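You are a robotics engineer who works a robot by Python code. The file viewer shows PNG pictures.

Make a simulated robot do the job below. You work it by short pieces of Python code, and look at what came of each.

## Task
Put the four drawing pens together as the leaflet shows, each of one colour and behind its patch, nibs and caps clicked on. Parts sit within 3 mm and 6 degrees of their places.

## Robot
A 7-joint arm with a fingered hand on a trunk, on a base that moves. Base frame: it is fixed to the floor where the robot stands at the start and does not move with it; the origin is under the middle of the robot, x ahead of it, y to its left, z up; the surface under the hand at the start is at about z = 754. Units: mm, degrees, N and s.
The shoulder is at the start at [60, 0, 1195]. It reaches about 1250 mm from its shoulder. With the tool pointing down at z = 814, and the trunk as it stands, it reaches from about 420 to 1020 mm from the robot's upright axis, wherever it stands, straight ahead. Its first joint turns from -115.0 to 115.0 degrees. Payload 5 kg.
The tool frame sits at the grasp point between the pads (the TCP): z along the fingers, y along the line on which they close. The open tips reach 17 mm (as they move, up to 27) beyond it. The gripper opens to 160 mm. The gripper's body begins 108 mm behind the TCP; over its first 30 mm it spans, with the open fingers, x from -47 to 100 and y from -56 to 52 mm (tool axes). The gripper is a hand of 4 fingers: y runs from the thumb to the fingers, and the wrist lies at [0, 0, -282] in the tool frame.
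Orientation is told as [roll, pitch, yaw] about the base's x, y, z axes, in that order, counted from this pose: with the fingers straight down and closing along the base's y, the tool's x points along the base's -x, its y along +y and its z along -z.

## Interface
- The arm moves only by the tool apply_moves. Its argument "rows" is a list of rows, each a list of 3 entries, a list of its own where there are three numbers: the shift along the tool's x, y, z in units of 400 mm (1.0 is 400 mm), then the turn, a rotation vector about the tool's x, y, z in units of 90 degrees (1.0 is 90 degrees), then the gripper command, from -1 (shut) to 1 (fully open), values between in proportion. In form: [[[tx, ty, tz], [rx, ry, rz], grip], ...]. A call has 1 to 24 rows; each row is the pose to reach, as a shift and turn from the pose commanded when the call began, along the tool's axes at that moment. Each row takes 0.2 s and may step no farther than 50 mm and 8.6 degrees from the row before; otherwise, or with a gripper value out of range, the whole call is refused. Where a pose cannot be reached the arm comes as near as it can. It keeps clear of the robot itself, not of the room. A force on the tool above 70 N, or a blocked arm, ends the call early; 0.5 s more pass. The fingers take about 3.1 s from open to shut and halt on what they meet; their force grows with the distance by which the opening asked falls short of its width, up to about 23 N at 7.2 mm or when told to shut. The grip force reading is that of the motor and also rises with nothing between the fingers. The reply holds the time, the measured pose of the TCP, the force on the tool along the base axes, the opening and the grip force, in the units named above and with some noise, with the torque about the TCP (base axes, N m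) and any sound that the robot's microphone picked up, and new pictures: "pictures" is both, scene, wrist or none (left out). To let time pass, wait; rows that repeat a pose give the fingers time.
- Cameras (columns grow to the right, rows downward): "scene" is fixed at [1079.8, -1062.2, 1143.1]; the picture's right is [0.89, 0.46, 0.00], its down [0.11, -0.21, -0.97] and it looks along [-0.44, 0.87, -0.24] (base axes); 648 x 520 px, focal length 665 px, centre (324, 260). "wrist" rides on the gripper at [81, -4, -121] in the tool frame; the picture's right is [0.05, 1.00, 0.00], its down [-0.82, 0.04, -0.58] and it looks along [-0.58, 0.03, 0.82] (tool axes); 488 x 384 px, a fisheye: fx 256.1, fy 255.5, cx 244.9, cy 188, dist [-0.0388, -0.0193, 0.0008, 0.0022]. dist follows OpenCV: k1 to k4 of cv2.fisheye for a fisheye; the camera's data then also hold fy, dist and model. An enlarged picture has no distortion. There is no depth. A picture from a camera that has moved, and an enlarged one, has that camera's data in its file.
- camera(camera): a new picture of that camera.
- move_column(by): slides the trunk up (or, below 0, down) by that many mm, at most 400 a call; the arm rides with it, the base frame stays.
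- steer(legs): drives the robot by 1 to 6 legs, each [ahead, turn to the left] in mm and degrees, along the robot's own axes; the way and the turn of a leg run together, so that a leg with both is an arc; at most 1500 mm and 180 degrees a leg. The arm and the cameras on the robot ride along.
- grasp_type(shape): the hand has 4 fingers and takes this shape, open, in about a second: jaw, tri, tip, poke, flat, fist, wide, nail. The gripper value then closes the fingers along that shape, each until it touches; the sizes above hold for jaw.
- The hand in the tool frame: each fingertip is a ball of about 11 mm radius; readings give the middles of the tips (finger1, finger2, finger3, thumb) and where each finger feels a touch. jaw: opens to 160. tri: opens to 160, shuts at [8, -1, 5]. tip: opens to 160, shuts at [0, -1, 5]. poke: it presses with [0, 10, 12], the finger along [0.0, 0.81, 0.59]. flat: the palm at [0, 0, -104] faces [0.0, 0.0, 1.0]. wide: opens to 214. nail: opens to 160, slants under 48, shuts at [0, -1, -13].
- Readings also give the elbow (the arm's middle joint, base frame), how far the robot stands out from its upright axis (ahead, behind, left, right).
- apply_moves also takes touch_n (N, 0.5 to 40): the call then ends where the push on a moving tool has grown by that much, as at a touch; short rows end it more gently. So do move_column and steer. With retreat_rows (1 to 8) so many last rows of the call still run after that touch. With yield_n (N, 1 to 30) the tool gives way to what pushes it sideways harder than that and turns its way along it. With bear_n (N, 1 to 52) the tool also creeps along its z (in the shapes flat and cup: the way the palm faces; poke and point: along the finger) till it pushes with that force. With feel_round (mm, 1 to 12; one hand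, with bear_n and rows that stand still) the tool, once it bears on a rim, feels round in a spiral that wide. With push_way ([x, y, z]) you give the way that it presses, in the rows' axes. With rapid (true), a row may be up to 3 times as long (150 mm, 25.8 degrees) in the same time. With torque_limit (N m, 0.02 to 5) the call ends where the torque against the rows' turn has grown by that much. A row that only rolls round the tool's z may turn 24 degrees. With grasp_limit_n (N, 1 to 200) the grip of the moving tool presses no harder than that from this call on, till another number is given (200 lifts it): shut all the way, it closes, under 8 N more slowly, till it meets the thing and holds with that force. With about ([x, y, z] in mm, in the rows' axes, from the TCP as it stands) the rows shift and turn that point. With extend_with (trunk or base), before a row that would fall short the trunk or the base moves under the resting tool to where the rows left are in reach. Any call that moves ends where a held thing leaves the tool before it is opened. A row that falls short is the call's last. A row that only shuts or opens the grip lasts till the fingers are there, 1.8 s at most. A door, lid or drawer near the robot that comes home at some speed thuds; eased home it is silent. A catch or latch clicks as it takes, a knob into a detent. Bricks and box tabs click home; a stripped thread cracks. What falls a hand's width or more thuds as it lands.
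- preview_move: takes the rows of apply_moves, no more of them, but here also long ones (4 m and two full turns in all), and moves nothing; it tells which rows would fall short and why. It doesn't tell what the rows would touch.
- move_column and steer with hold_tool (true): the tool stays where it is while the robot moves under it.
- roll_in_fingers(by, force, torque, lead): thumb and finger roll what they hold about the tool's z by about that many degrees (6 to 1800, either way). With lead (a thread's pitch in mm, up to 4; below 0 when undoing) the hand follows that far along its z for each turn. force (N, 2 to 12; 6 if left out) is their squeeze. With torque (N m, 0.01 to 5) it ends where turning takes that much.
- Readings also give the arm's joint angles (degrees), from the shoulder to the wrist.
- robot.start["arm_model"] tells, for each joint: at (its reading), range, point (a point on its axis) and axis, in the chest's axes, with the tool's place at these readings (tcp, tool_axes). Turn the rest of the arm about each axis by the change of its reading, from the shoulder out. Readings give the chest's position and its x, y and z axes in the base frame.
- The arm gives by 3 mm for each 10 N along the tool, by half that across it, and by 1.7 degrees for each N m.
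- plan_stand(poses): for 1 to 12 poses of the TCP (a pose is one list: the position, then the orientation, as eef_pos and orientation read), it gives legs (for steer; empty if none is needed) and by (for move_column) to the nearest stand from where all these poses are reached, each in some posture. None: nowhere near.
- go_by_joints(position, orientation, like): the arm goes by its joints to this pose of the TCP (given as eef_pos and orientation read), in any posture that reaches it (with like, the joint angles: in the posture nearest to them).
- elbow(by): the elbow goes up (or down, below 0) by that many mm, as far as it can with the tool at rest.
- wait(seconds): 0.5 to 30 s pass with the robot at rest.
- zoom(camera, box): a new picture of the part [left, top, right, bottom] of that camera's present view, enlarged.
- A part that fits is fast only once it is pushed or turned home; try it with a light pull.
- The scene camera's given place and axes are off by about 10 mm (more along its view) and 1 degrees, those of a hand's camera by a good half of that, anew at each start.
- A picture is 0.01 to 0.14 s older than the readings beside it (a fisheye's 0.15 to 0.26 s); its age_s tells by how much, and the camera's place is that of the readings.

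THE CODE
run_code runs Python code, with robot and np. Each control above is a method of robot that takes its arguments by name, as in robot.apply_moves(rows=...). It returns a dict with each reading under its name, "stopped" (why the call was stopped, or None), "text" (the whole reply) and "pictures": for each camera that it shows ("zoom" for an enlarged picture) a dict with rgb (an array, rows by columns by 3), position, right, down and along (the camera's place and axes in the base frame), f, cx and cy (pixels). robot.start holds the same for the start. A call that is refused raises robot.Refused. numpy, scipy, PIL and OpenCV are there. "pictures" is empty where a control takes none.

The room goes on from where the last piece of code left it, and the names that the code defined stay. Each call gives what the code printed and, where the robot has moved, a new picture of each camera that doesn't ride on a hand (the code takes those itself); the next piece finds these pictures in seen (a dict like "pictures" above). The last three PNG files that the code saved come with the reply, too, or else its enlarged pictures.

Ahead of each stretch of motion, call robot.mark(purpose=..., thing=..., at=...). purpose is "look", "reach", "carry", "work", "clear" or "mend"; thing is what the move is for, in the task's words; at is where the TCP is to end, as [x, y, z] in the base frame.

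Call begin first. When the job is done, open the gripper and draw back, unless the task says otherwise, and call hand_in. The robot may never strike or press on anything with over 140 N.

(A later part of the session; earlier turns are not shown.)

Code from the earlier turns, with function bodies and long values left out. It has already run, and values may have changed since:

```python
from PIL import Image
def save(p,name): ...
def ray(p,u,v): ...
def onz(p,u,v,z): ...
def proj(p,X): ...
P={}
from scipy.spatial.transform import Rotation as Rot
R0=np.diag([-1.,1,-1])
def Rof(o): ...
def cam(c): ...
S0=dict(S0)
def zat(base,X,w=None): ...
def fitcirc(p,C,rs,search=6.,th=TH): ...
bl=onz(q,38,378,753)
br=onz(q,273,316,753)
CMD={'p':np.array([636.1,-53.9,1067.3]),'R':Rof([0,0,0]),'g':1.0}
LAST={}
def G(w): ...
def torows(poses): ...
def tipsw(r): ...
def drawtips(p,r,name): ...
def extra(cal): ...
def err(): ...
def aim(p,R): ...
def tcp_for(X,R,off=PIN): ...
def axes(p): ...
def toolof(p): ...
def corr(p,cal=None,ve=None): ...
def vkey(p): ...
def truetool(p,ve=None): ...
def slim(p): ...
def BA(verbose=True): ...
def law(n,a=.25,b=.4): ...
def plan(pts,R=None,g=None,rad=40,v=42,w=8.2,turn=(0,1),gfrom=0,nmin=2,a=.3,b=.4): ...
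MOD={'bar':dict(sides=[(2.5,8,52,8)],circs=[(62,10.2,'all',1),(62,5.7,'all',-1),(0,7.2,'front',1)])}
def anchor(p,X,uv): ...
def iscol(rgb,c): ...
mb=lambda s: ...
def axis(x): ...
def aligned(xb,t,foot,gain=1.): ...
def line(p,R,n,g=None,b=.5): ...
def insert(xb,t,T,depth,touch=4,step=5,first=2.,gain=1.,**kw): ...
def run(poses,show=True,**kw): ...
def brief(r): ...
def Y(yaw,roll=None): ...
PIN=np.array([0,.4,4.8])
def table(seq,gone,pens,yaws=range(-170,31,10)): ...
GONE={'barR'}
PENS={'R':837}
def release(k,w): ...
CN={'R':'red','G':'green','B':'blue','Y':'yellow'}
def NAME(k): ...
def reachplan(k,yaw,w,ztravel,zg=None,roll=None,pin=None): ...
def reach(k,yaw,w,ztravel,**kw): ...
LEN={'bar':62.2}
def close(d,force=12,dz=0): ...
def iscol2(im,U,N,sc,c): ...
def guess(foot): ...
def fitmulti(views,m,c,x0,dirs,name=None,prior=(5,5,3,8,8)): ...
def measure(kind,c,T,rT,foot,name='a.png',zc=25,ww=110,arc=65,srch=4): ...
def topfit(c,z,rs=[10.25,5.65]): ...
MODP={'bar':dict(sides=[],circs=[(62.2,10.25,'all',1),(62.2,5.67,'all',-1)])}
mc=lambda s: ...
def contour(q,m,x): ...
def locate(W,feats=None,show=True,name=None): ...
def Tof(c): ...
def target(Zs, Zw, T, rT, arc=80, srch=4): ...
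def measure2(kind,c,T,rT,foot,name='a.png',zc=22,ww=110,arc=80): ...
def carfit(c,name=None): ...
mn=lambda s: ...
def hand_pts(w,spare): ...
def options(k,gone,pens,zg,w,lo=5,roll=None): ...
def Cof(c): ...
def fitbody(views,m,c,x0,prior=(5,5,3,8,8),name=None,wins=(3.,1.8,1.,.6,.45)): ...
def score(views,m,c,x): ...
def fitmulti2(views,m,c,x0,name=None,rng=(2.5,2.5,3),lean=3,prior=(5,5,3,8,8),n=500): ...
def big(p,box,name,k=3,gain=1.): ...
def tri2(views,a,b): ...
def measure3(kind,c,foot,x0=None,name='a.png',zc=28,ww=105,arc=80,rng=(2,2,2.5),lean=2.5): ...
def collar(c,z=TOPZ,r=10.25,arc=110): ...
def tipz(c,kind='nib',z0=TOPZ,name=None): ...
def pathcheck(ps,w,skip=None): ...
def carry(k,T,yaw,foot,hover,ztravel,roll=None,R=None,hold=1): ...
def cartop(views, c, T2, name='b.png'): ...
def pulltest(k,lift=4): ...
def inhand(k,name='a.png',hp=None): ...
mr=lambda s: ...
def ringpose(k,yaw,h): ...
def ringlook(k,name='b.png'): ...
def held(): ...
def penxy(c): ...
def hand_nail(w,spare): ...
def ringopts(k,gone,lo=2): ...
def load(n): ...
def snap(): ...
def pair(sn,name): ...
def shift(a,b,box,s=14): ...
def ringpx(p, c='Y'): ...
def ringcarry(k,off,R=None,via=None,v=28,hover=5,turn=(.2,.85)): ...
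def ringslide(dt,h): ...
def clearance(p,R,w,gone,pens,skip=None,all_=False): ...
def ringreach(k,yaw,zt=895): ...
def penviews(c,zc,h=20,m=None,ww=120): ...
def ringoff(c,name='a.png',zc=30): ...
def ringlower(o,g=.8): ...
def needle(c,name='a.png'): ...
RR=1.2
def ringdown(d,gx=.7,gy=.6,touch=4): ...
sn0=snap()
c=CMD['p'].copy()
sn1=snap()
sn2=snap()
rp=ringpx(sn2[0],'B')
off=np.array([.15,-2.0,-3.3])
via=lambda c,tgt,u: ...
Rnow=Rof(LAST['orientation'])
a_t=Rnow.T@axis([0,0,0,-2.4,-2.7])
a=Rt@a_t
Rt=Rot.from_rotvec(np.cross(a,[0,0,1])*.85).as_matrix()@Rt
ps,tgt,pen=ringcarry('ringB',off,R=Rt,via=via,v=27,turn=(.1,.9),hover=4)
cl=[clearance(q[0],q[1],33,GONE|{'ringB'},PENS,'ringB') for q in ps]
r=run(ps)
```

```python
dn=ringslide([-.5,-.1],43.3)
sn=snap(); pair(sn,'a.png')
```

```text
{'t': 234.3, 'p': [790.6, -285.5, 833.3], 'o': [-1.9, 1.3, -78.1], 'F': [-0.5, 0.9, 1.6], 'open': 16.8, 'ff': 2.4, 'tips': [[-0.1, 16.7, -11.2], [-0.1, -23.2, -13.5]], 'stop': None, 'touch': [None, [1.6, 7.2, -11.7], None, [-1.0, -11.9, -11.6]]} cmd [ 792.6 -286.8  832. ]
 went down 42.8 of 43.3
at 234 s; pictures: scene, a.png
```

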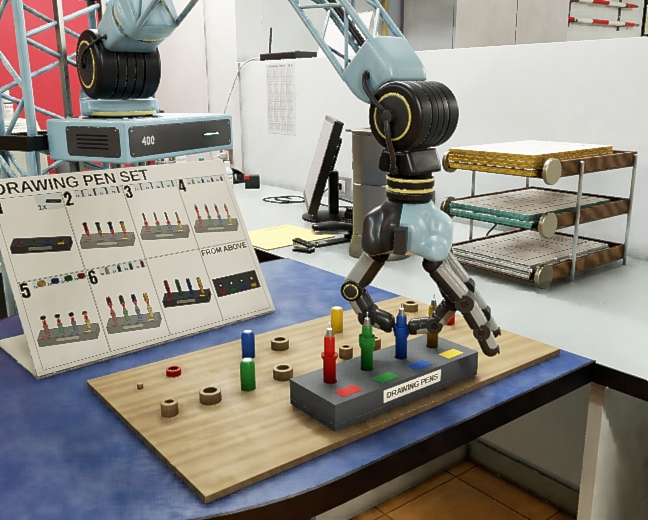

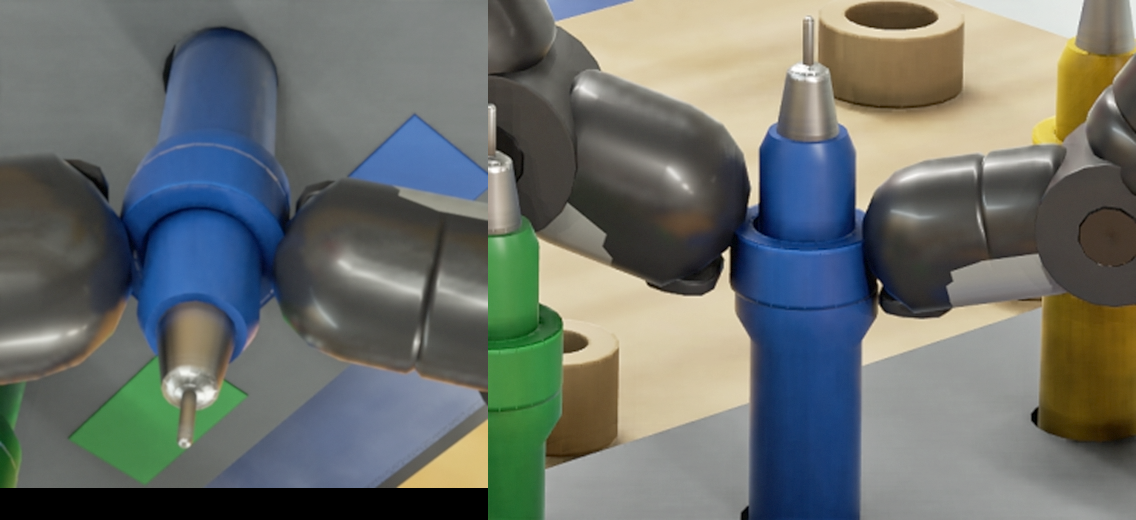

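```python
release('ringB',31); GONE.add('ringB')
q=corr(S0); bl2=onz(q,38,378,754); br2=onz(q,273,316,754); print(bl2.round(),br2.round(),bl.round(),br.round())
print(clearance(*ringpose('ringR',15,0),33,GONE,PENS,'ringR',True))
ps,p,m=ringreach('ringR',15); assert m>5
print(robot.preview_move(rows=torows(ps))['text'])
robot.mark(purpose='reach',thing='red ring',at=list(map(float,p-[0,0,6.5])))
r=run(ps)
d=ringlook('ringR')
```

```text
{'t': 236.0, 'p': [791.8, -286.3, 831.3], 'o': [-1.9, 1.3, -78.1], 'F': [-0.3, -0.5, 0.8], 'open': 31.2, 'ff': 0.1, 'tips': [[0.9, 26.8, -11.5], [0.2, -28.6, -13.7]], 'stop': None, 'mean force': [0.12, 0.25, 0.87]} cmd [ 792.6 -286.8  832. ]
[ 317. -480.  754.] [ 480. -108.  754.] [ 331. -482.  753.] [ 493. -117.  753.]
[(7.4, 'nibB peg'), (19.7, 'leaflet'), (29.9, 'capB'), (40.2, 'carG socket')]
24 [(12, 'penY'), (12, 'penB'), (11, 'nibB peg'), (10, 'nibB peg'), (10, 'nibB peg')]
every row is in reach
fingertips at the last pose, as now bent (base frame): [[437.0, -292.0, 781.0], [491.0, -377.0, 779.0], [495.0, -273.0, 784.0], [506.0, -430.0, 780.0]]
{'t': 241.0, 'p': [496.8, -402.1, 766.2], 'o': [1.2, 0.1, 15.1], 'F': [-0.5, -0.8, -0.3], 'open': 31.3, 'ff': 0.0, 'tips': [[0.9, 26.8, -11.5], [0.2, -28.6, -13.7]], 'stop': None} cmd [ 498.6 -402.2  767.2]
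 located by ['capG'] err [ 0.   -0.01 -0.01  0.49 -0.45  1.1 ] sd [1.34 0.4  0.66] worst 0.02
 ring seen [ 0.59 -0.09  0.  ] [10.4   7.16] 0.96 middle in tool frame [-0.54 -0.88 -2.61] gap centre 0.1 nails over board 5.8 tool-cmd [ 0.1 -0.4 -0.7]
at 241 s; pictures: scene, b.png
```

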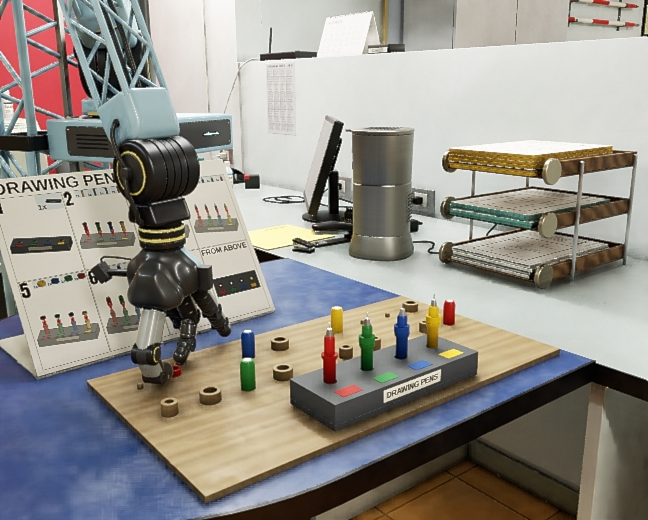

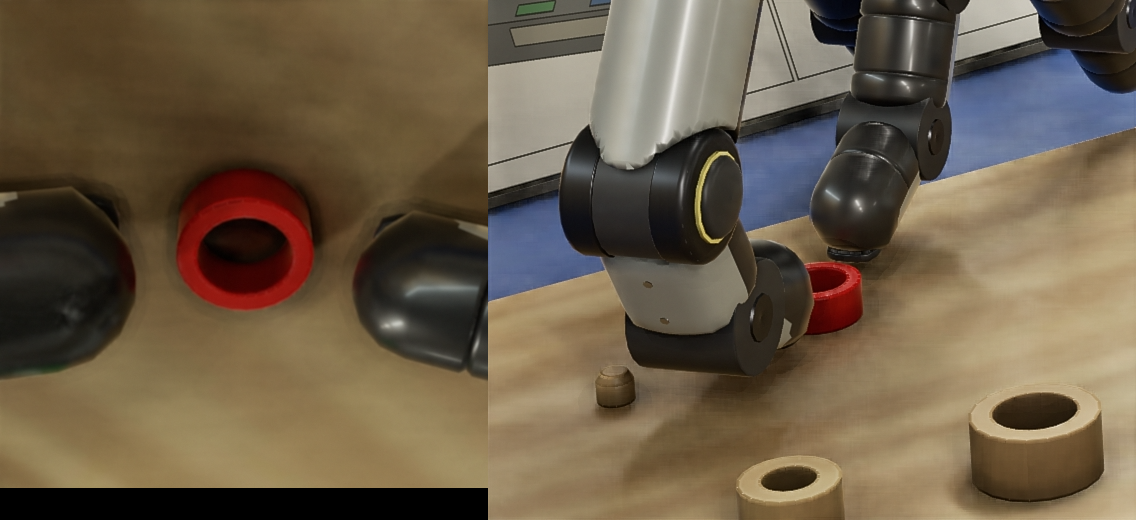

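```python
r=ringdown(d,gx=.5,gy=.3); print(r['fingertips'])
d=ringlook('ringR')
sn=snap(); pair(sn,'a.png'); print(ringpx(sn[0],'R'))
```

```text
{'t': 242.6, 'p': [498.1, -402.9, 761.6], 'o': [0.9, 0.0, 15.0], 'F': [-0.7, -0.9, 2.9], 'open': 31.2, 'ff': 0.0, 'tips': [[0.9, 26.8, -11.5], [-0.8, -28.3, -13.4]], 'stop': "stopped in row 5: the force on the tool changed by as much as was asked; the commanded pose now lies on the row's line, as far along as the tool got", 'touch': [None, None, None, [0.1, -28.4, -1.6]]} cmd [ 499.  -402.3  761.6]
[[29.5, 123.3, -12.4], [0.9, 26.8, -11.5], [-29.4, 124.8, -15.1], [-0.8, -28.3, -13.4]]
 located by ['capG'] err [ 0.    0.01 -0.   -0.16 -0.24 -0.53] sd [1.22 0.39 0.57] worst 0.01
 ring seen [-0.97 -0.21  0.  ] [10.49  7.23] 0.97 middle in tool frame [-1.16 -0.1  -7.7 ] gap centre 0.2 nails over board 0.7 tool-cmd [-2.4 -1.1 -0.2]
(array([219.4, 264.6]), array([ -0.83,   0.01, -13.14]), array([ 0.2, -0.1]), [112])
at 243 s; pictures: scene, b.png, a.png
```

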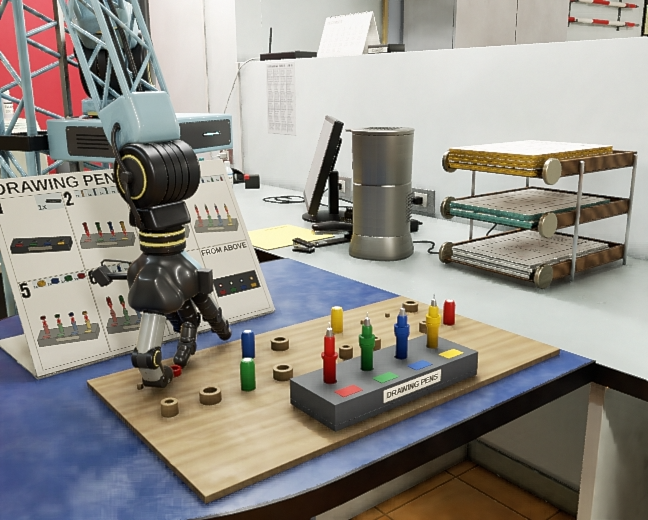

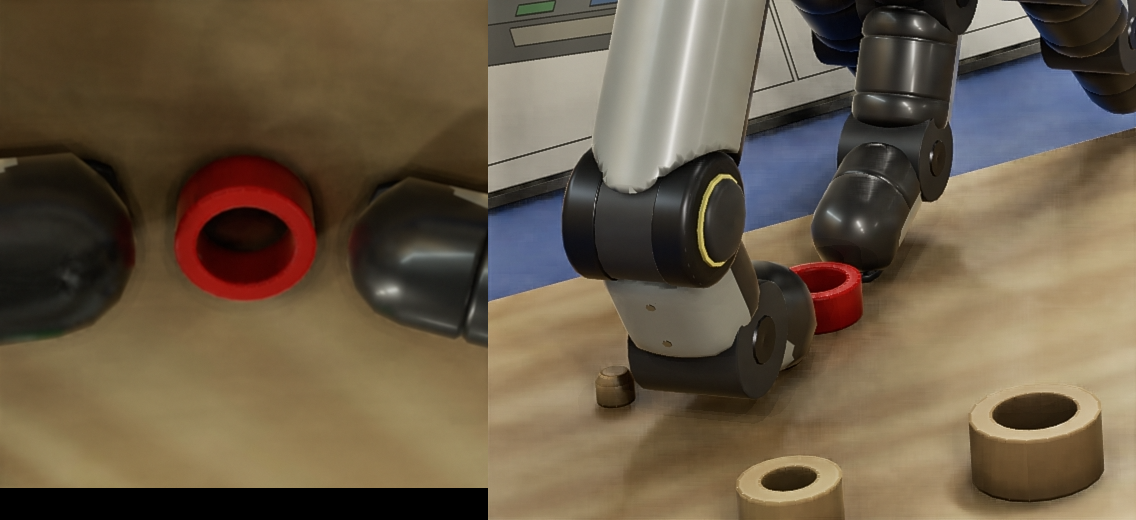

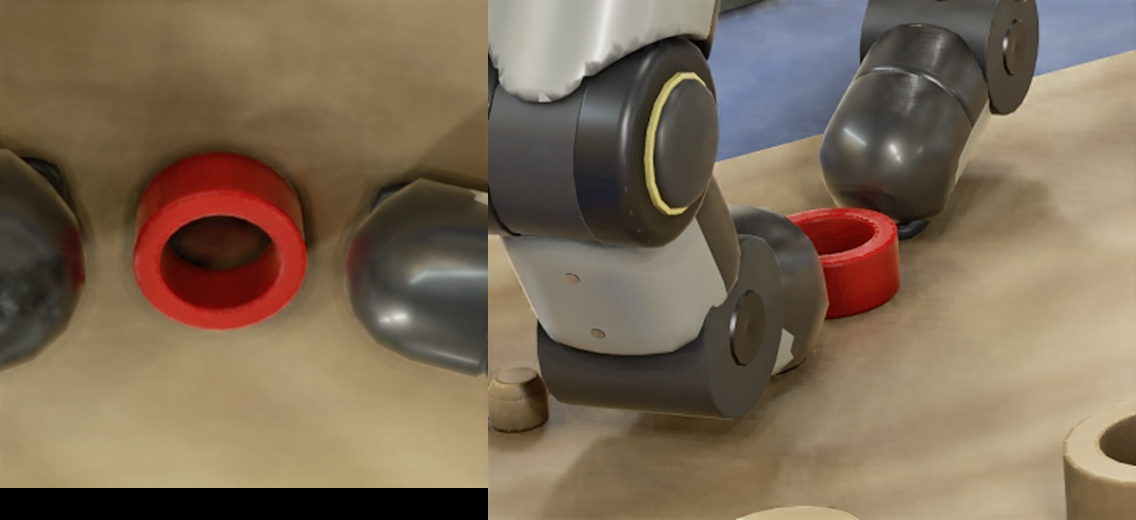

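```python
p=CMD['p']+CMD['R']@np.array([-1.1,0,0])-[0,0,.4]
r=run([(p,CMD['R'],CMD['g']),(p,CMD['R'],-1),(p,CMD['R'],-1)],grasp_limit_n=2.5); print(r['fingertips'])
sn0=snap(); pair(sn0,'a.png'); rp=ringpx(sn0[0],'R'); print(rp)
```

```text
{'t': 244.3, 'p': [498.5, -400.3, 761.1], 'o': [1.1, 0.0, 15.2], 'F': [-0.3, 0.6, 1.3], 'open': 16.4, 'ff': 2.7, 'tips': [[0.0, 17.1, -11.9], [0.4, -22.8, -15.8]], 'stop': None, 'mean force': [-0.02, 0.23, 1.81], 'touch': [None, [-1.1, 8.3, -11.1], [-29.9, 117.6, 0.2], [0.7, -12.7, -10.4]]} cmd [ 500.1 -402.   761.2]
[[31.0, 118.1, -8.4], [0.0, 17.1, -11.9], [-29.7, 118.2, -9.5], [0.4, -22.8, -15.8]]
(array([200. , 256.6]), array([  0.65,  -2.38, -13.69]), array([ 0.3, -0. ]), [96])
at 244 s; pictures: scene, a.png
```

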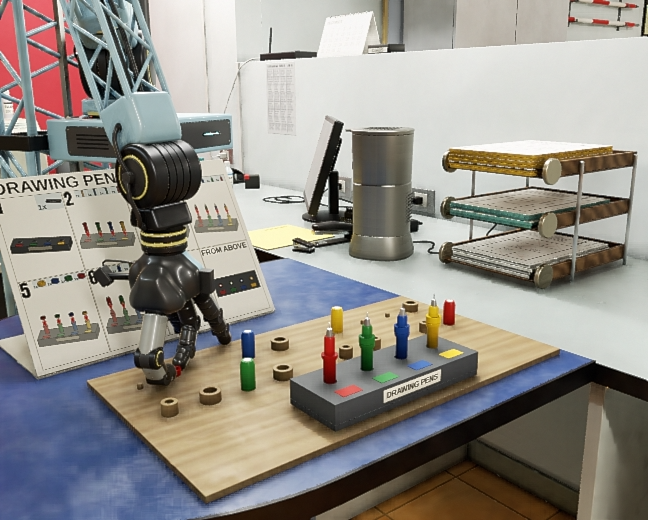

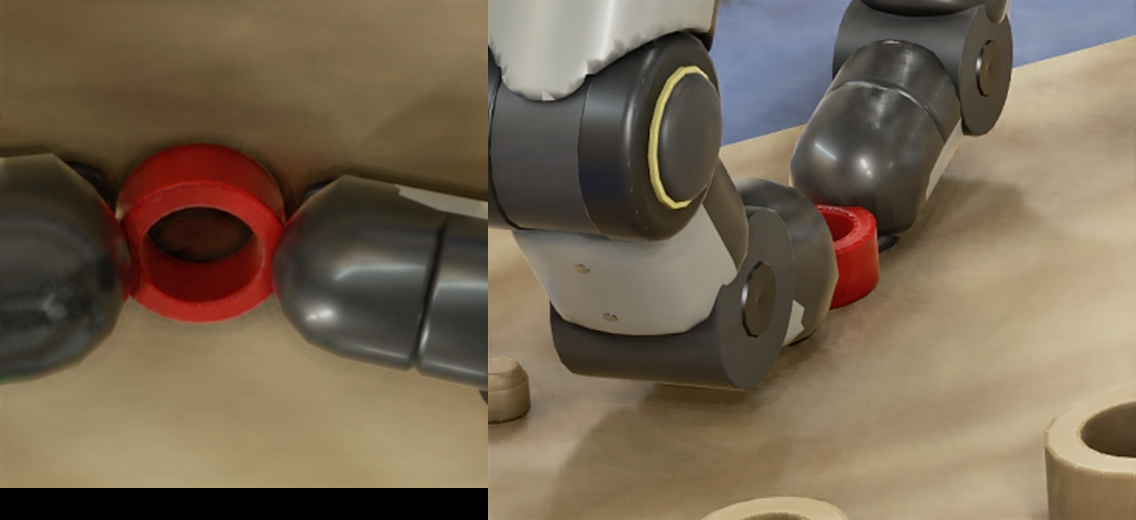

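```python
robot.mark(purpose='carry',thing='red ring',at=[float(P['holeR'][0]),float(P['holeR'][1]),834.])
c=CMD['p'].copy()
r=run([(c+[0,0,z],CMD['R'],-1) for z in(4,12,20,25)]); assert not r['stopped']
sn1=snap(); pair(sn1,'a.png'); rp=ringpx(sn1[0],'R'); print(rp)
print('thumb',shift(sn0[0],sn1[0],(20,250,115,360)),'finger',shift(sn0[0],sn1[0],(290,230,430,340)),'ring',shift(sn0[0],sn1[0],(140,265,260,312)))
```

```text
{'t': 245.5, 'p': [501.0, -401.3, 784.0], 'o': [1.0, 0.1, 15.2], 'F': [0.2, -0.3, 0.4], 'open': 16.1, 'ff': 3.0, 'tips': [[0.0, 17.1, -11.9], [0.4, -22.8, -15.8]], 'stop': None, 'touch': [None, [-0.5, 7.7, -10.4], None, [0.6, -12.4, -11.2]]} cmd [ 500.1 -402.   786.2]
(array([198.5, 253.4]), array([ -0.04,  -2.57, -12.14]), array([-1.4, -1.7]), [96])
thumb (array([-0.1 , -0.13]), 0.97) finger (array([-0.2, -0.1]), 1.0) ring (array([-0.04, -0.27]), 0.97)
at 246 s; pictures: scene, a.png
```

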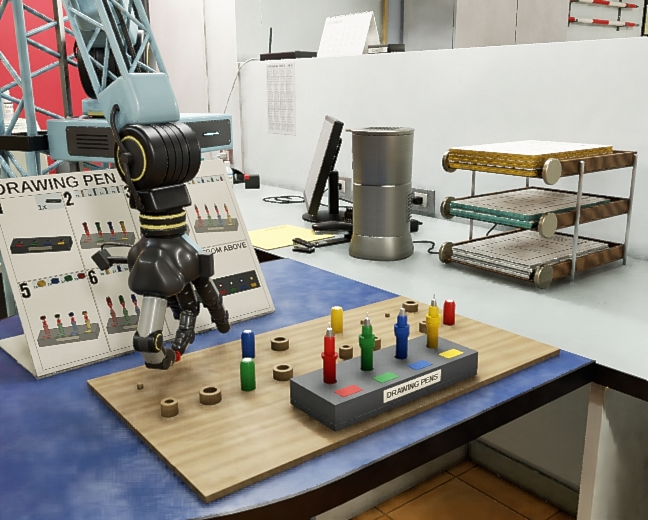

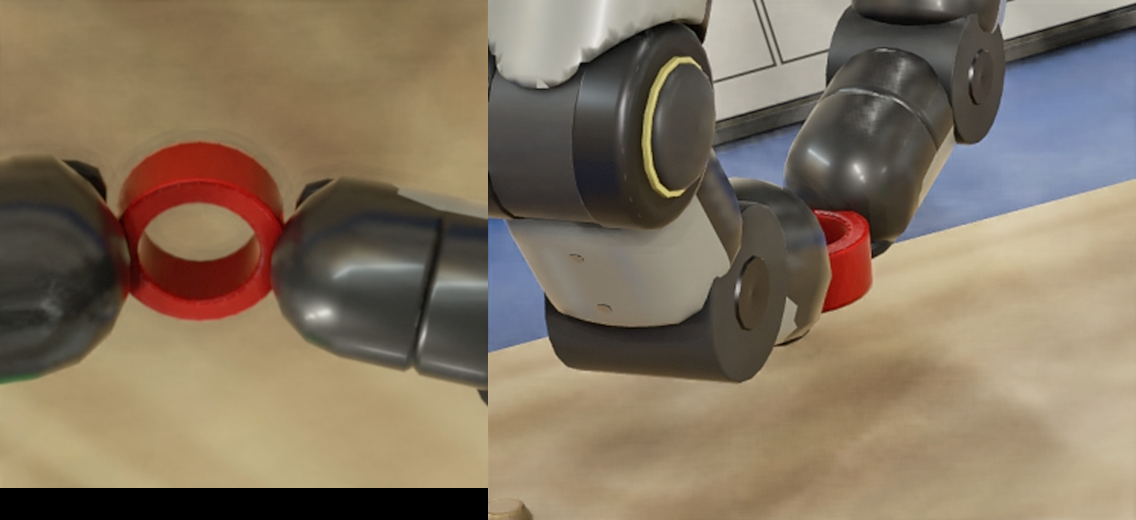

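```python
off=np.array([.2,-2.4,-3.2])
Rnow=Rof(LAST['orientation']); a_t=Rnow.T@axis([0,0,0,-1.4,-1.7]); Rt=Y(-74,RR); a=Rt@a_t; Rt=Rot.from_rotvec(np.cross(a,[0,0,1])*.85).as_matrix()@Rt
via=lambda c,tgt,u:[[c[0],c[1],835],[*(c+u*80)[:2],tgt[2]+17],[*(tgt-u*8)[:2],tgt[2]+17],tgt]
ps,tgt,pen=ringcarry('ringR',off,R=Rt,via=via,v=21,turn=(.1,.95),hover=4)
cl=[clearance(q[0],q[1],33,GONE|{'ringR'},PENS,'ringR') for q in ps]; print(len(ps),[(round(float(a[0])),a[1]) for a in cl if a[0]<15],pen-Tof('R'))
assert min(a[0] for a in cl)>3
r=run(ps); assert not r['stopped']
o=ringoff('R',zc=34)
```

```text
24 [(13, 'penG'), (14, 'penR'), (11, 'penR'), (9, 'penR'), (7, 'penR'), (6, 'penR'), (6, 'penR')] [-0.6 -0.3  0. ]
{'t': 250.8, 'p': [739.8, -395.3, 876.9], 'o': [0.1, 1.3, -73.9], 'F': [-0.2, -0.7, 0.3], 'open': 16.0, 'ff': 2.4, 'tips': [[0.0, 17.1, -11.9], [0.4, -22.8, -15.8]], 'stop': None, 'touch': [None, [-1.0, 7.4, -9.9], None, [0.4, -12.0, -10.0]]} cmd [ 741.  -395.8  877.5]
 located by ['capG'] err [-0.01 -0.01  0.01  1.07 -0.6  -0.18] sd [0.64 0.57 1.2 ] worst 0.01
 pen: scene [-1.2  0.9 -0.3] [ 0.1 -0.3] [143] wrist [-0.6 -0.1  0.1] [-0. -0.] [142]
 ring foot-collar [-1.15  0.21 43.98] gap 0.07 lean [-0.2 -0.4] [-0.2  0.3] [73] [104] in tool [ 0.35 -2.72 -3.54] tool-cmd [-0.8  0.1 -0.4]
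at 251 s; pictures: scene, w.png, a.png, c.png
```

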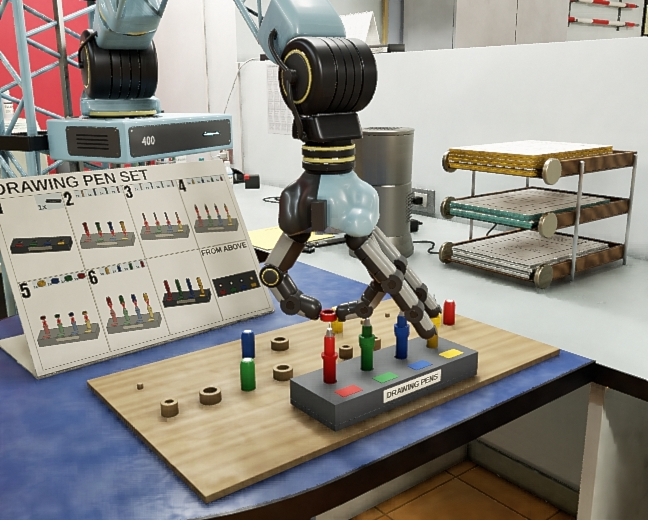

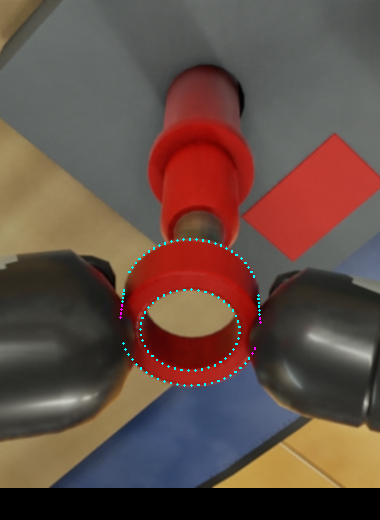

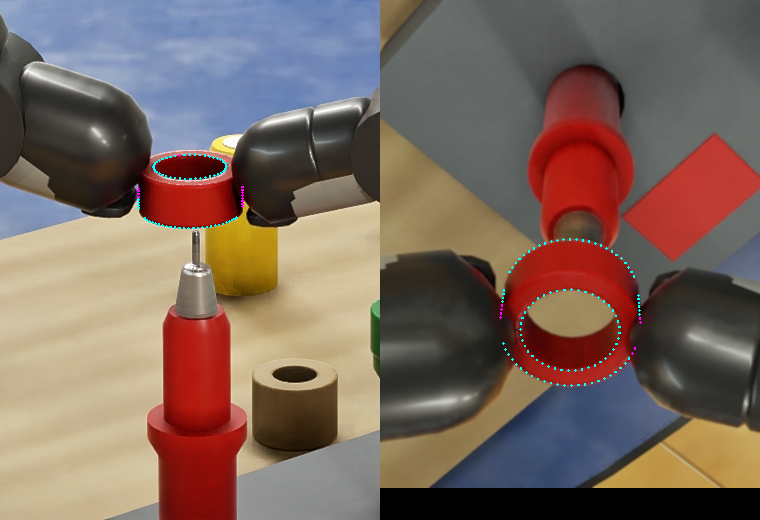

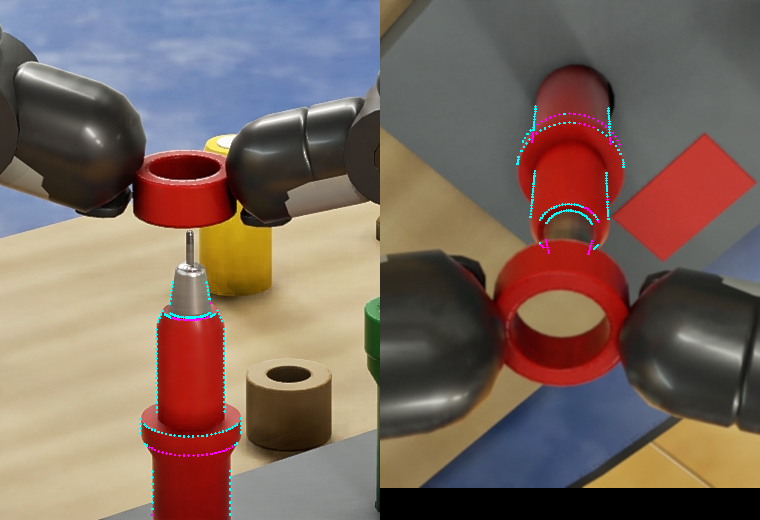

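```python
print(clearance(CMD['p']-[0,0,44],CMD['R'],33,GONE|{'ringR'},PENS,'holeR',True))
dn=ringslide([-.4,.9],44)
sn=snap(); pair(sn,'a.png')
S=cam('scene')
mcap=lambda s: dict(sides=[(1,s[0],s[1]-1,s[0],24),(s[1]+.7,s[0]-(s[0]-s[3])*.7/(s[2]-s[1]),s[2]-.5,s[3]+(s[0]-s[3])*.5/(s[2]-s[1]),6)],circs=[(0,s[0],'front',1),(s[2],s[3],'back',1),(s[2]+.3,5.05,'all',-1)],ch=(.3,.2))
for k in['capG','capB']:
    Z=zat(S,P[k]-[0,0,20]); x,info=fitbody([(Z,corr(Z))],mcap,k[-1],[*P[k][:2],764.5,0,0,9.9,34,40.6,8],prior=(.3,.3,.3,.1,.1,1,2,1,1),name='b.png' if k=='capG' else None,wins=(1.2,.7,.45)); print(k,(x[:2]-P[k][:2]).round(2),x[2:].round(2),info)
ASTIP=True
G2=GONE|{'ringR'}
for k in['capG','capB','capY','capR']:
    out=[(y,round(float(clearance(tcp_for([*P[k][:2],790],Y(y,3.6),PIN),Y(y,3.6),36,G2,PENS,k)[0]))) for y in range(-140,-39,10)]; print(k,out)
for k,g in(('capB',{'capG'}),('capG',{'capB'})):
    out=[(y,round(float(clearance(tcp_for([*P[k][:2],790],Y(y,3.6),PIN),Y(y,3.6),36,G2|g,PENS,k)[0]))) for y in range(-140,-39,10)]; print(k,'after',g,out)
ASTIP=False
```

```text
[(24.2, 'penG'), (42.8, 'penB'), (67.9, 'capG'), (85.4, 'penY')]
{'t': 254.0, 'p': [740.5, -394.3, 832.9], 'o': [0.1, 1.3, -73.9], 'F': [-0.2, -0.2, 2.4], 'open': 16.5, 'ff': 2.7, 'tips': [[0.0, 17.1, -11.9], [0.4, -22.8, -15.8]], 'stop': "stopped in row 12: the force on the tool changed by as much as was asked; the commanded pose now lies on the row's line, as far along as the tool got", 'touch': [None, [-1.3, 7.7, -10.8], None, [1.3, -12.0, -10.8]]} cmd [ 742.  -395.9  832.9]
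 went down 44.0 of 44
capG [-0.    0.04] [764.6   -0.     0.     9.88  33.56  40.45   7.58] {'med': 0.052, 'n': [137]}
capB [0.05 0.03] [764.5    0.     0.     9.85  33.66  40.7    7.37] {'med': 0.051, 'n': [117]}
capG [(-140, 20), (-130, 1), (-120, -8), (-110, -12), (-100, -11), (-90, -8), (-80, -12), (-70, -9), (-60, -8), (-50, -6), (-40, 3)]
capB [(-140, -3), (-130, -11), (-120, -1), (-110, 17), (-100, 15), (-90, 17), (-80, 21), (-70, 19), (-60, 16), (-50, 12), (-40, 10)]
capY [(-140, 13), (-130, 12), (-120, 15), (-110, 18), (-100, 15), (-90, 17), (-80, 22), (-70, 21), (-60, 22), (-50, 22), (-40, 21)]
capR [(-140, 31), (-130, 32), (-120, 30), (-110, 30), (-100, 32), (-90, 29), (-80, 24), (-70, 19), (-60, 14), (-50, 10), (-40, 5)]
capB after {'capG'} [(-140, 17), (-130, 15), (-120, 18), (-110, 18), (-100, 15), (-90, 17), (-80, 21), (-70, 19), (-60, 16), (-50, 12), (-40, 10)]
capG after {'capB'} [(-140, 20), (-130, 1), (-120, -8), (-110, -12), (-100, -11), (-90, -8), (-80, -12), (-70, -9), (-60, -8), (-50, -6), (-40, 3)]
at 254 s; pictures: scene, a.png, b.png
```

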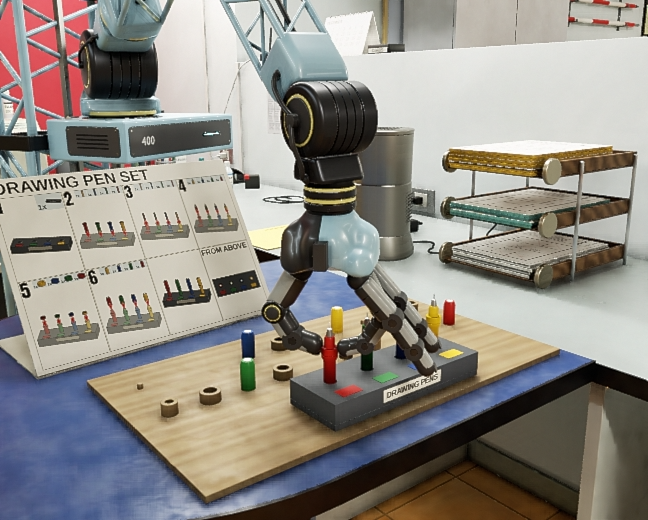

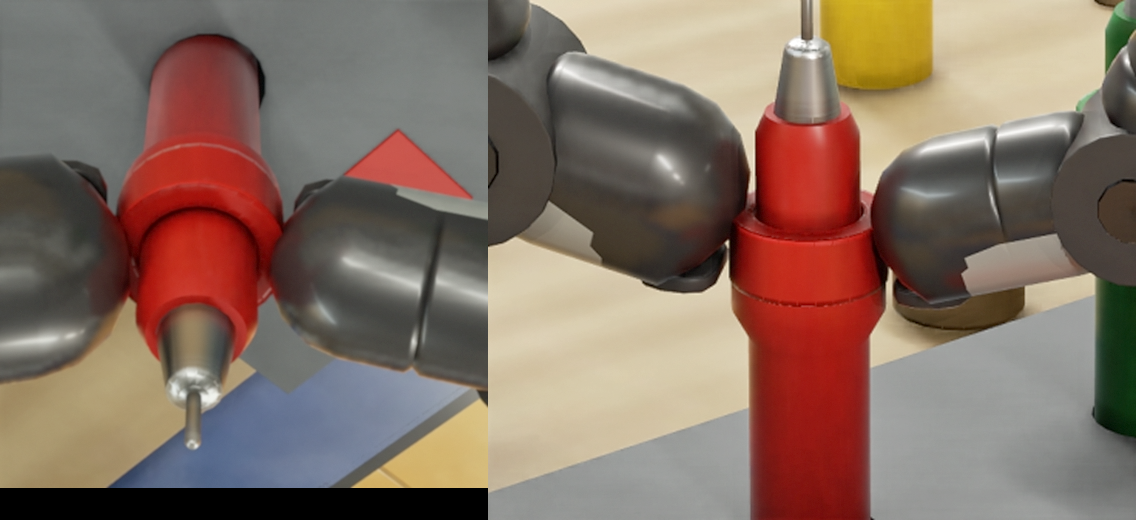

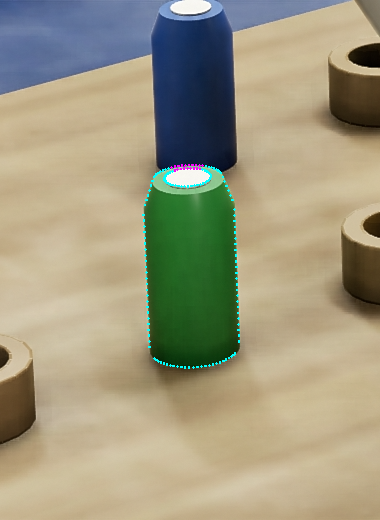

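```python
release('ringR',31); GONE.add('ringR')
robot.mark(purpose='clear',thing='red ring',at=list(map(float,CMD['p']+[0,0,72])))
r=run(line(CMD['p']+[0,0,72],CMD['R'],5))
LEN['cap']=40.9; ROLL=3.6
MOD['cap']=dict(sides=[(1,9.87,32.6,9.87,30),(34.3,9.63,40.1,7.67,6)],circs=[(0,9.87,'front',1),(40.6,7.5,'back',1),(40.9,5.05,'all',-1)],ch=(.3,.2))
MODP['cap']=dict(sides=[],circs=[(0,9.87,'front',1),(40.6,7.5,'back',1),(40.9,5.05,'all',-1)])
R_=Y(-88); tgt=tcp_for([*P['capB'][:2],790],R_,PIN)
robot.mark(purpose='reach',thing='blue cap',at=list(map(float,tgt)))
r=robot.grasp_type(shape='tip'); LAST.update(r); CMD['g']=1.
c=CMD['p']; ps=plan([[tgt[0],tgt[1],c[2]-10],tgt],R_,G(35),rad=45,v=26,turn=(0,.7),b=.5); print(len(ps),pathcheck(ps,36,'capB'),[round(q[0][2]) for q in ps])
r=run(ps)
d=inhand('capB','b.png'); print(d)
```

```text
{'t': 255.5, 'p': [740.5, -394.2, 832.4], 'o': [0.1, 1.3, -73.9], 'F': [-0.9, 0.1, -0.1], 'open': 31.4, 'ff': 0.1, 'tips': [[-0.6, 26.8, -12.4], [0.4, -28.1, -13.9]], 'stop': None, 'mean force': [-0.12, -0.07, 0.72]} cmd [ 742.  -395.9  832.9]
{'t': 257.1, 'p': [741.4, -395.5, 902.8], 'o': [0.1, 1.3, -73.9], 'F': [-0.7, 0.0, -0.7], 'open': 31.5, 'ff': 0.1, 'tips': [[-0.6, 26.8, -12.4], [0.4, -28.1, -13.9]], 'stop': None} cmd [ 742.  -395.9  904.9]
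18 (np.float64(12.341621751842517), 'penR', 1) [905, 904, 903, 902, 901, 900, 899, 898, 895, 881, 859, 839, 822, 810, 801, 797, 795, 795]
{'t': 261.9, 'p': [555.1, -303.8, 793.1], 'o': [3.7, -0.1, -87.9], 'F': [-0.7, -0.7, -0.1], 'open': 36.7, 'ff': 0.1, 'tips': [[-0.4, 26.9, 6.1], [-0.6, -32.1, 4.0]], 'stop': None} cmd [ 557.6 -305.6  794.8]
 located by ['capB', 'capG'] err [ 0.03  0.02 -0.    1.26 -1.23 -0.27] sd [0.23 0.54 0.54] worst 0.06
 top seen [-0.04  0.11  0.  ] {'med': 0.042, 'n': [94]} | axis at pinch, tool frame [-0.17  2.35  4.8 ] gap centre -2.0 pinch over foot 23.5 tool-cmd [-2.   0.2 -2.2]
[-0.1718189   4.3482381  23.49501426]
at 262 s; pictures: scene, b.png
```

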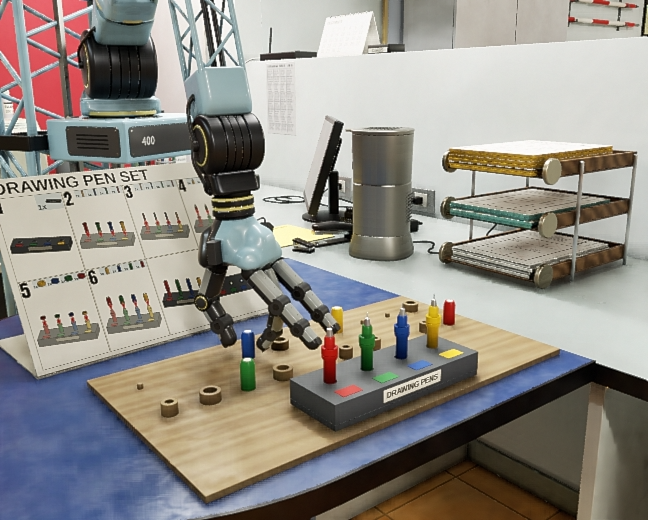

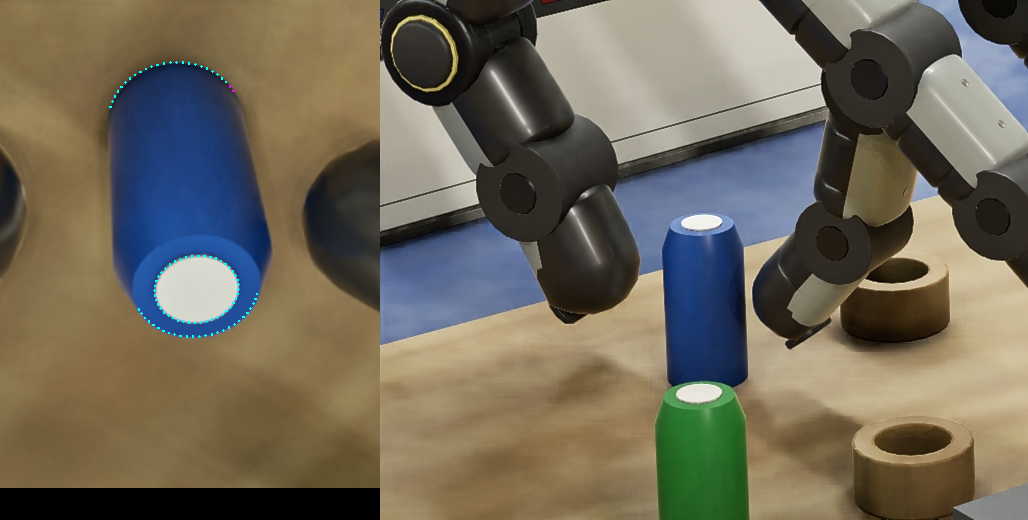

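```python
close([-.1,2.4,0],12,dz=0)
def penaxis(c):
    S=cam('scene'); T=Tof(c); Z=zat(S,T+[0,0,25]); q=corr(Z)
    x,info=fitmulti2([(Z,q)],PEN2,c,[*T,0,0],None,(1.2,1.2,.3),1,prior=(1,1,.3,1,1),n=120)
    X=T+[0,0,25]; o,dd=ray(q,*proj(q,x[:3]+25*axis(x))[0]); n=np.cross(dd,[0,0,1]); n/=np.linalg.norm(n); return T+n*((o-X)@n)
PEN2=dict(metal=1,sides=[(24.5,4.05,30,3.26,7),(11,6.85,19,6.85,10),(20.3,6.55,22.6,5.65,4),(1,10.42,8.5,10.42,8),(-30,7.93,-12,7.93,14)],circs=[(0,10.42,'front',1),(9.2,10.3,'front',1),(23.1,4.25,'front',-1),(23.1,5.5,'front',1)])
pen=penaxis('B'); print(pen-Tof('B'))
carry('capB',pen+[0,0,40],-88,24,5,928)
def capoff(c,foot=24,name='a.png',zc=40):
    views,T2,t,R=penviews(c,zc,h=20,m=PEN2,ww=125); qs,qw=views[0][1],views[1][1]; x0=list(t+R@held()-[0,0,foot])+[0,0]
    m=dict(MOD['cap']); m['sides']=[(1,9.87,13,9.87,14),(34.3,9.63,40.1,7.67,6)]
    xs,i1=fitmulti2(views[:1],m,c,x0,'s.png',(2,2,2.5),2,prior=(1.5,1.5,1.5,3,3),n=300); xw,i2=fitmulti2(views[1:],m,c,x0,'w.png',(2,2,2),2,prior=(1.5,1.5,1.5,3,3),n=300)
    o=Image.new('RGB',(760,520)); o.paste(Image.open('s.png'),(0,0)); o.paste(Image.open('w.png'),(380,0)); o.save(name); Image.open('c.png').save('c.png')
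    ends=[tri2(views,proj(qs,xs[:3]+h*axis(xs))[0],proj(qw,xw[:3]+h*axis(xw))[0]) for h in(0,40.9)]
    a=ends[1][0]-ends[0][0]; xb=np.r_[ends[0][0],np.degrees(np.arctan(a[:2]/a[2]))]
    print(' cap foot-collar',(xb[:3]-T2).round(2),'lean',xb[3:].round(1),'len',round(float(np.linalg.norm(a)),1),'gaps',ends[0][1],ends[1][1],i1['n'],i2['n'],'in tool',(R.T@(xb[:3]-t)).round(2),'tool-cmd',(t-CMD['p']).round(1))
    return xb,t,T2
xb,t,T2=capoff('B')
```

```text
{'t': 264.0, 'p': [557.3, -304.7, 793.8], 'o': [3.7, -0.1, -87.9], 'F': [-0.3, 0.2, 0.2], 'open': 15.7, 'ff': 11.5, 'tips': [[0.1, 15.3, 6.1], [0.1, -20.6, 4.2]], 'stop': None, 'mean force': [0.0, -0.36, -0.25], 'touch': [None, [-1.6, 8.3, 4.4], None, [0.7, -11.5, 3.6]]} cmd [ 560.  -305.6  794.9]
[0.84223352 0.31139379 0.        ]
{'t': 267.4, 'p': [793.3, -284.4, 910.7], 'o': [3.6, -0.1, -87.9], 'F': [0.2, 0.6, -0.3], 'open': 15.7, 'ff': 12.1, 'tips': [[0.1, 15.3, 6.1], [0.1, -20.6, 4.2]], 'stop': None, 'touch': [None, [-1.3, 8.0, 4.9], None, [1.1, -10.9, 3.8]]} cmd [ 792.4 -286.7  911.2]
 located by ['capG'] err [-0.02  0.02  0.02  0.02 -0.9   0.68] sd [0.8  0.99 1.11] worst 0.02
 pen: scene [1.  0.  0.4] [ 0.2 -0.6] [137] wrist [-0.1  0.7 -0.3] [ 0.2 -2.1] [149]
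 cap foot-collar [ 0.88  0.3  46.54] lean [ 0.5 -0.6] len 40.7 gaps 0.52 0.52 [101] [130] in tool [-0.39 -2.95 26.56] tool-cmd [ 0.3  0.8 -1.2]
at 267 s; pictures: scene, w.png, a.png, c.png
```

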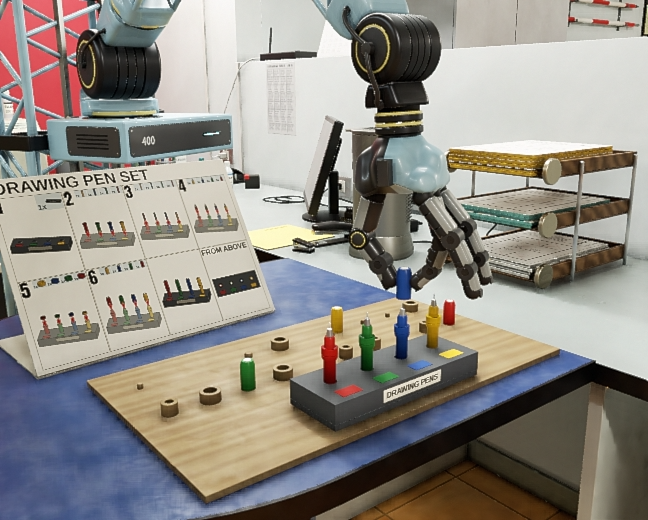

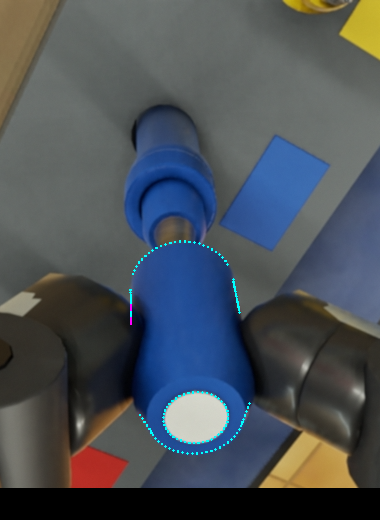

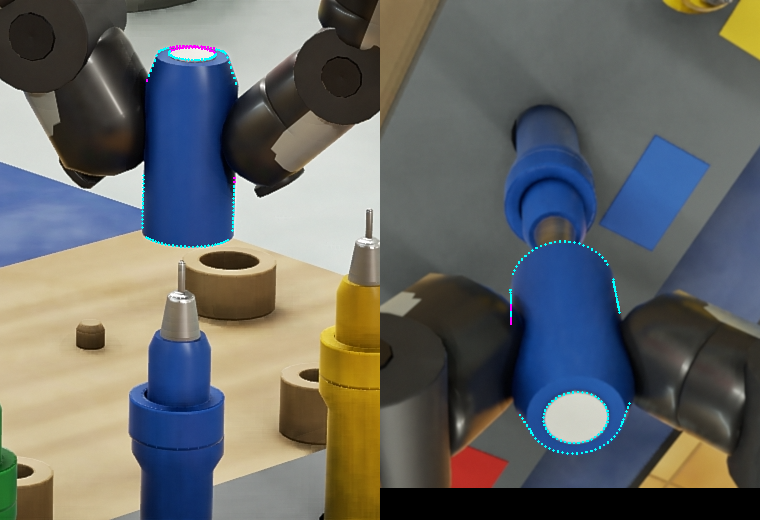

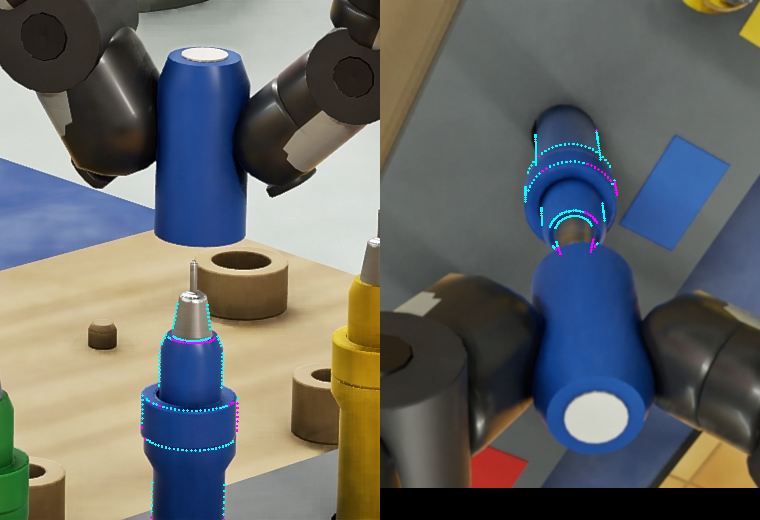

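```python
robot.mark(purpose='work',thing='blue cap',at=list(map(float,CMD['p']-[0,0,37])))
r=insert(xb,t,T2+[0,0,36],30.5,touch=6,first=4,gain=.6,step=4.5)
def capz(c,name=None):
    S=cam('scene'); X=np.array([*P['hole'+c][:2],887.]); Z=zat(S,X-[0,0,25]); f=fitcirc(Z,X,[5.05],4); o,d=ray(corr(Z),*f['uv'])
    Q=o+d*((X-o)[:2]@d[:2])/(d[:2]@d[:2])
    if name: save(Z,name)
    return (Q-[*X[:2],0]).round(2),f['r'].round(2),round(f['frac'],2)
print(capz('B','a.png'))
```

```text
{'t': 270.1, 'p': [790.2, -284.9, 873.7], 'o': [4.1, -0.6, -87.8], 'F': [-0.2, -0.7, 3.2], 'open': 16.2, 'ff': 11.6, 'tips': [[0.1, 15.3, 6.1], [-0.2, -21.5, 2.9]], 'stop': "stopped in row 9: the force on the tool changed by as much as was asked; the commanded pose now lies on the row's line, as far along as the tool got", 'touch': [None, [-0.7, 8.1, 5.2], None, [1.1, -11.6, 3.6]]} cmd [ 791.4 -286.8  873.7]
 foot depth about 26.5
(array([  0.49,   0.18, 887.92]), array([5.01]), np.float64(1.0))
at 270 s; pictures: scene, a.png
```

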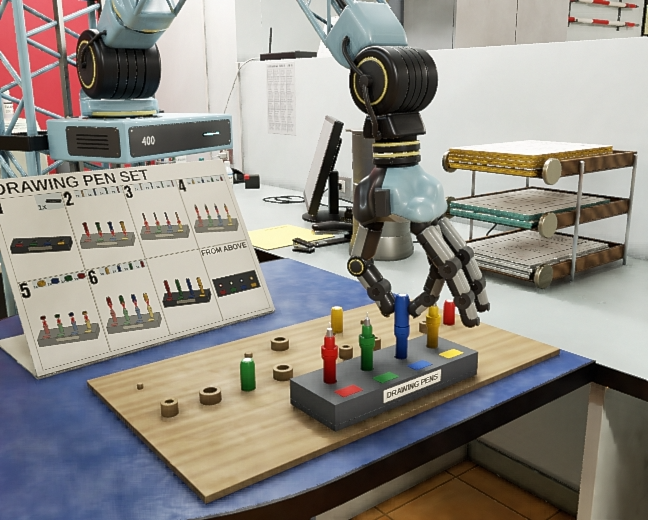

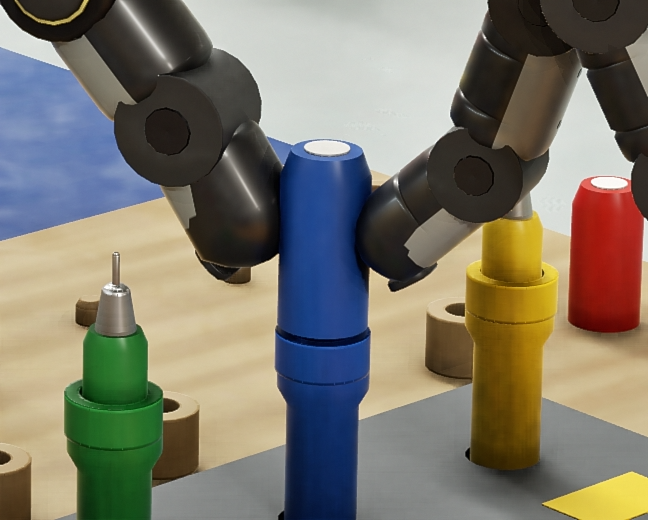

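```python
c=CMD['p'].copy()
r=run([(c-[0,0,z],CMD['R'],-1) for z in(1.2,2.4,3.6,4.8,6)],touch_n=12)
print(capz('B','a.png'))
```

```text
{'t': 271.4, 'p': [789.8, -286.2, 871.5], 'o': [4.2, -0.7, -87.8], 'F': [0.5, -0.3, 8.7], 'open': 16.6, 'ff': 11.9, 'tips': [[0.1, 15.3, 6.1], [0.0, -19.9, 3.5]], 'stop': None, 'touch': [None, [-0.4, 8.3, 4.6], None, [1.1, -10.5, 3.9]], 'heard': 'snap'} cmd [ 791.4 -286.8  867.7]
(array([ -0.01,  -0.  , 886.32]), array([5.04]), np.float64(1.0))
at 271 s; pictures: scene, a.png
```

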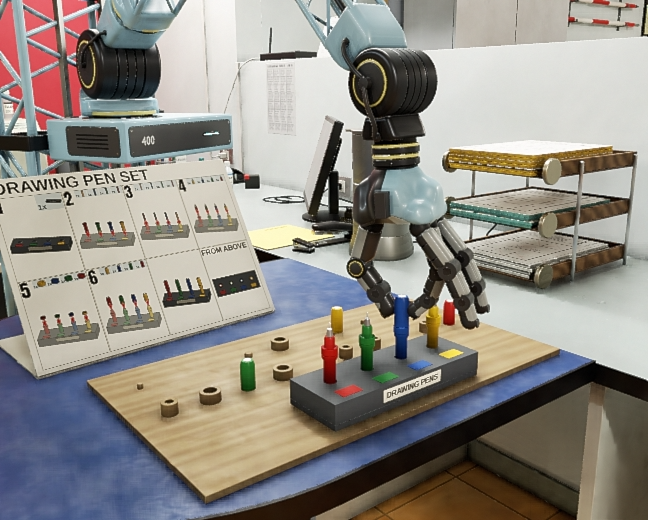

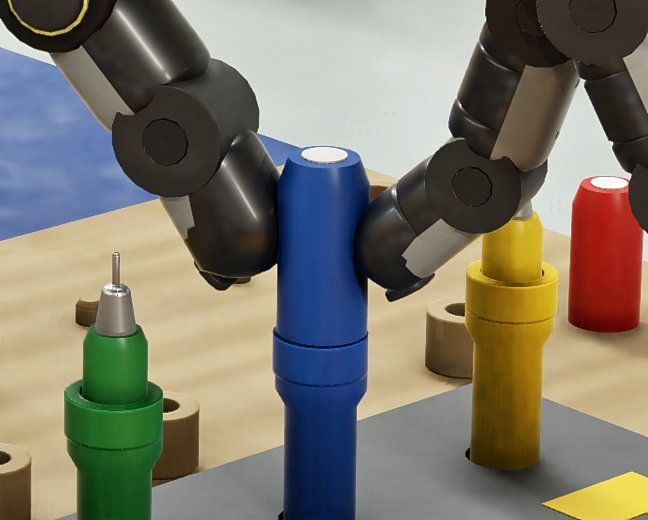

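```python
def cappull(c,lift=4.5):
    S=cam('scene'); X=Tof(c); A=zat(S,X+[0,0,15]); q=corr(A); u,v=proj(q,X-[0,0,6])[0].astype(int); sc=q['f']/((X-q['position'])@q['along'])
    z_free=LAST['eef_pos'][2]+.4; pz=np.array([*CMD['p'][:2],max(z_free,CMD['p'][2])]); z0=capz(c)[0][2]
    robot.mark(purpose='work',thing=CN[c]+' cap',at=list(map(float,pz)))
    run(line(pz+[0,0,lift],CMD['R'],3),show=False); heard=LAST.get('heard')
    B=zat(S,X+[0,0,15]); save(B,'a.png')
    def width(p):
        m=iscol(p['rgb'],c)[v-45:v+35,u-70:u+70]; return m.sum(1).astype(float)
    wa,wb=width(A),width(B); e=[np.abs(wa[30:65]-wb[30-s:65-s]).mean() for s in range(0,30)]; up=np.argmin(e)/sc/.93
    z1=capz(c)[0][2]; print(' cap rose %.1f, barrel rose %.1f (fit %.1f)'%(z1-z0,up,min(e)),heard)
    ok=(z1-z0>2) and abs(up-(z1-z0))<1.3
    if ok: run([(pz+[0,0,1.5],CMD['R'],-1),(pz-[0,0,1.5],CMD['R'],-1)],touch_n=3)
    return ok
ok=cappull('B'); print(ok)
```

```text
cap rose 1.9, barrel rose 1.7 (fit 0.4) None
False
at 272 s; pictures: scene, a.png
```

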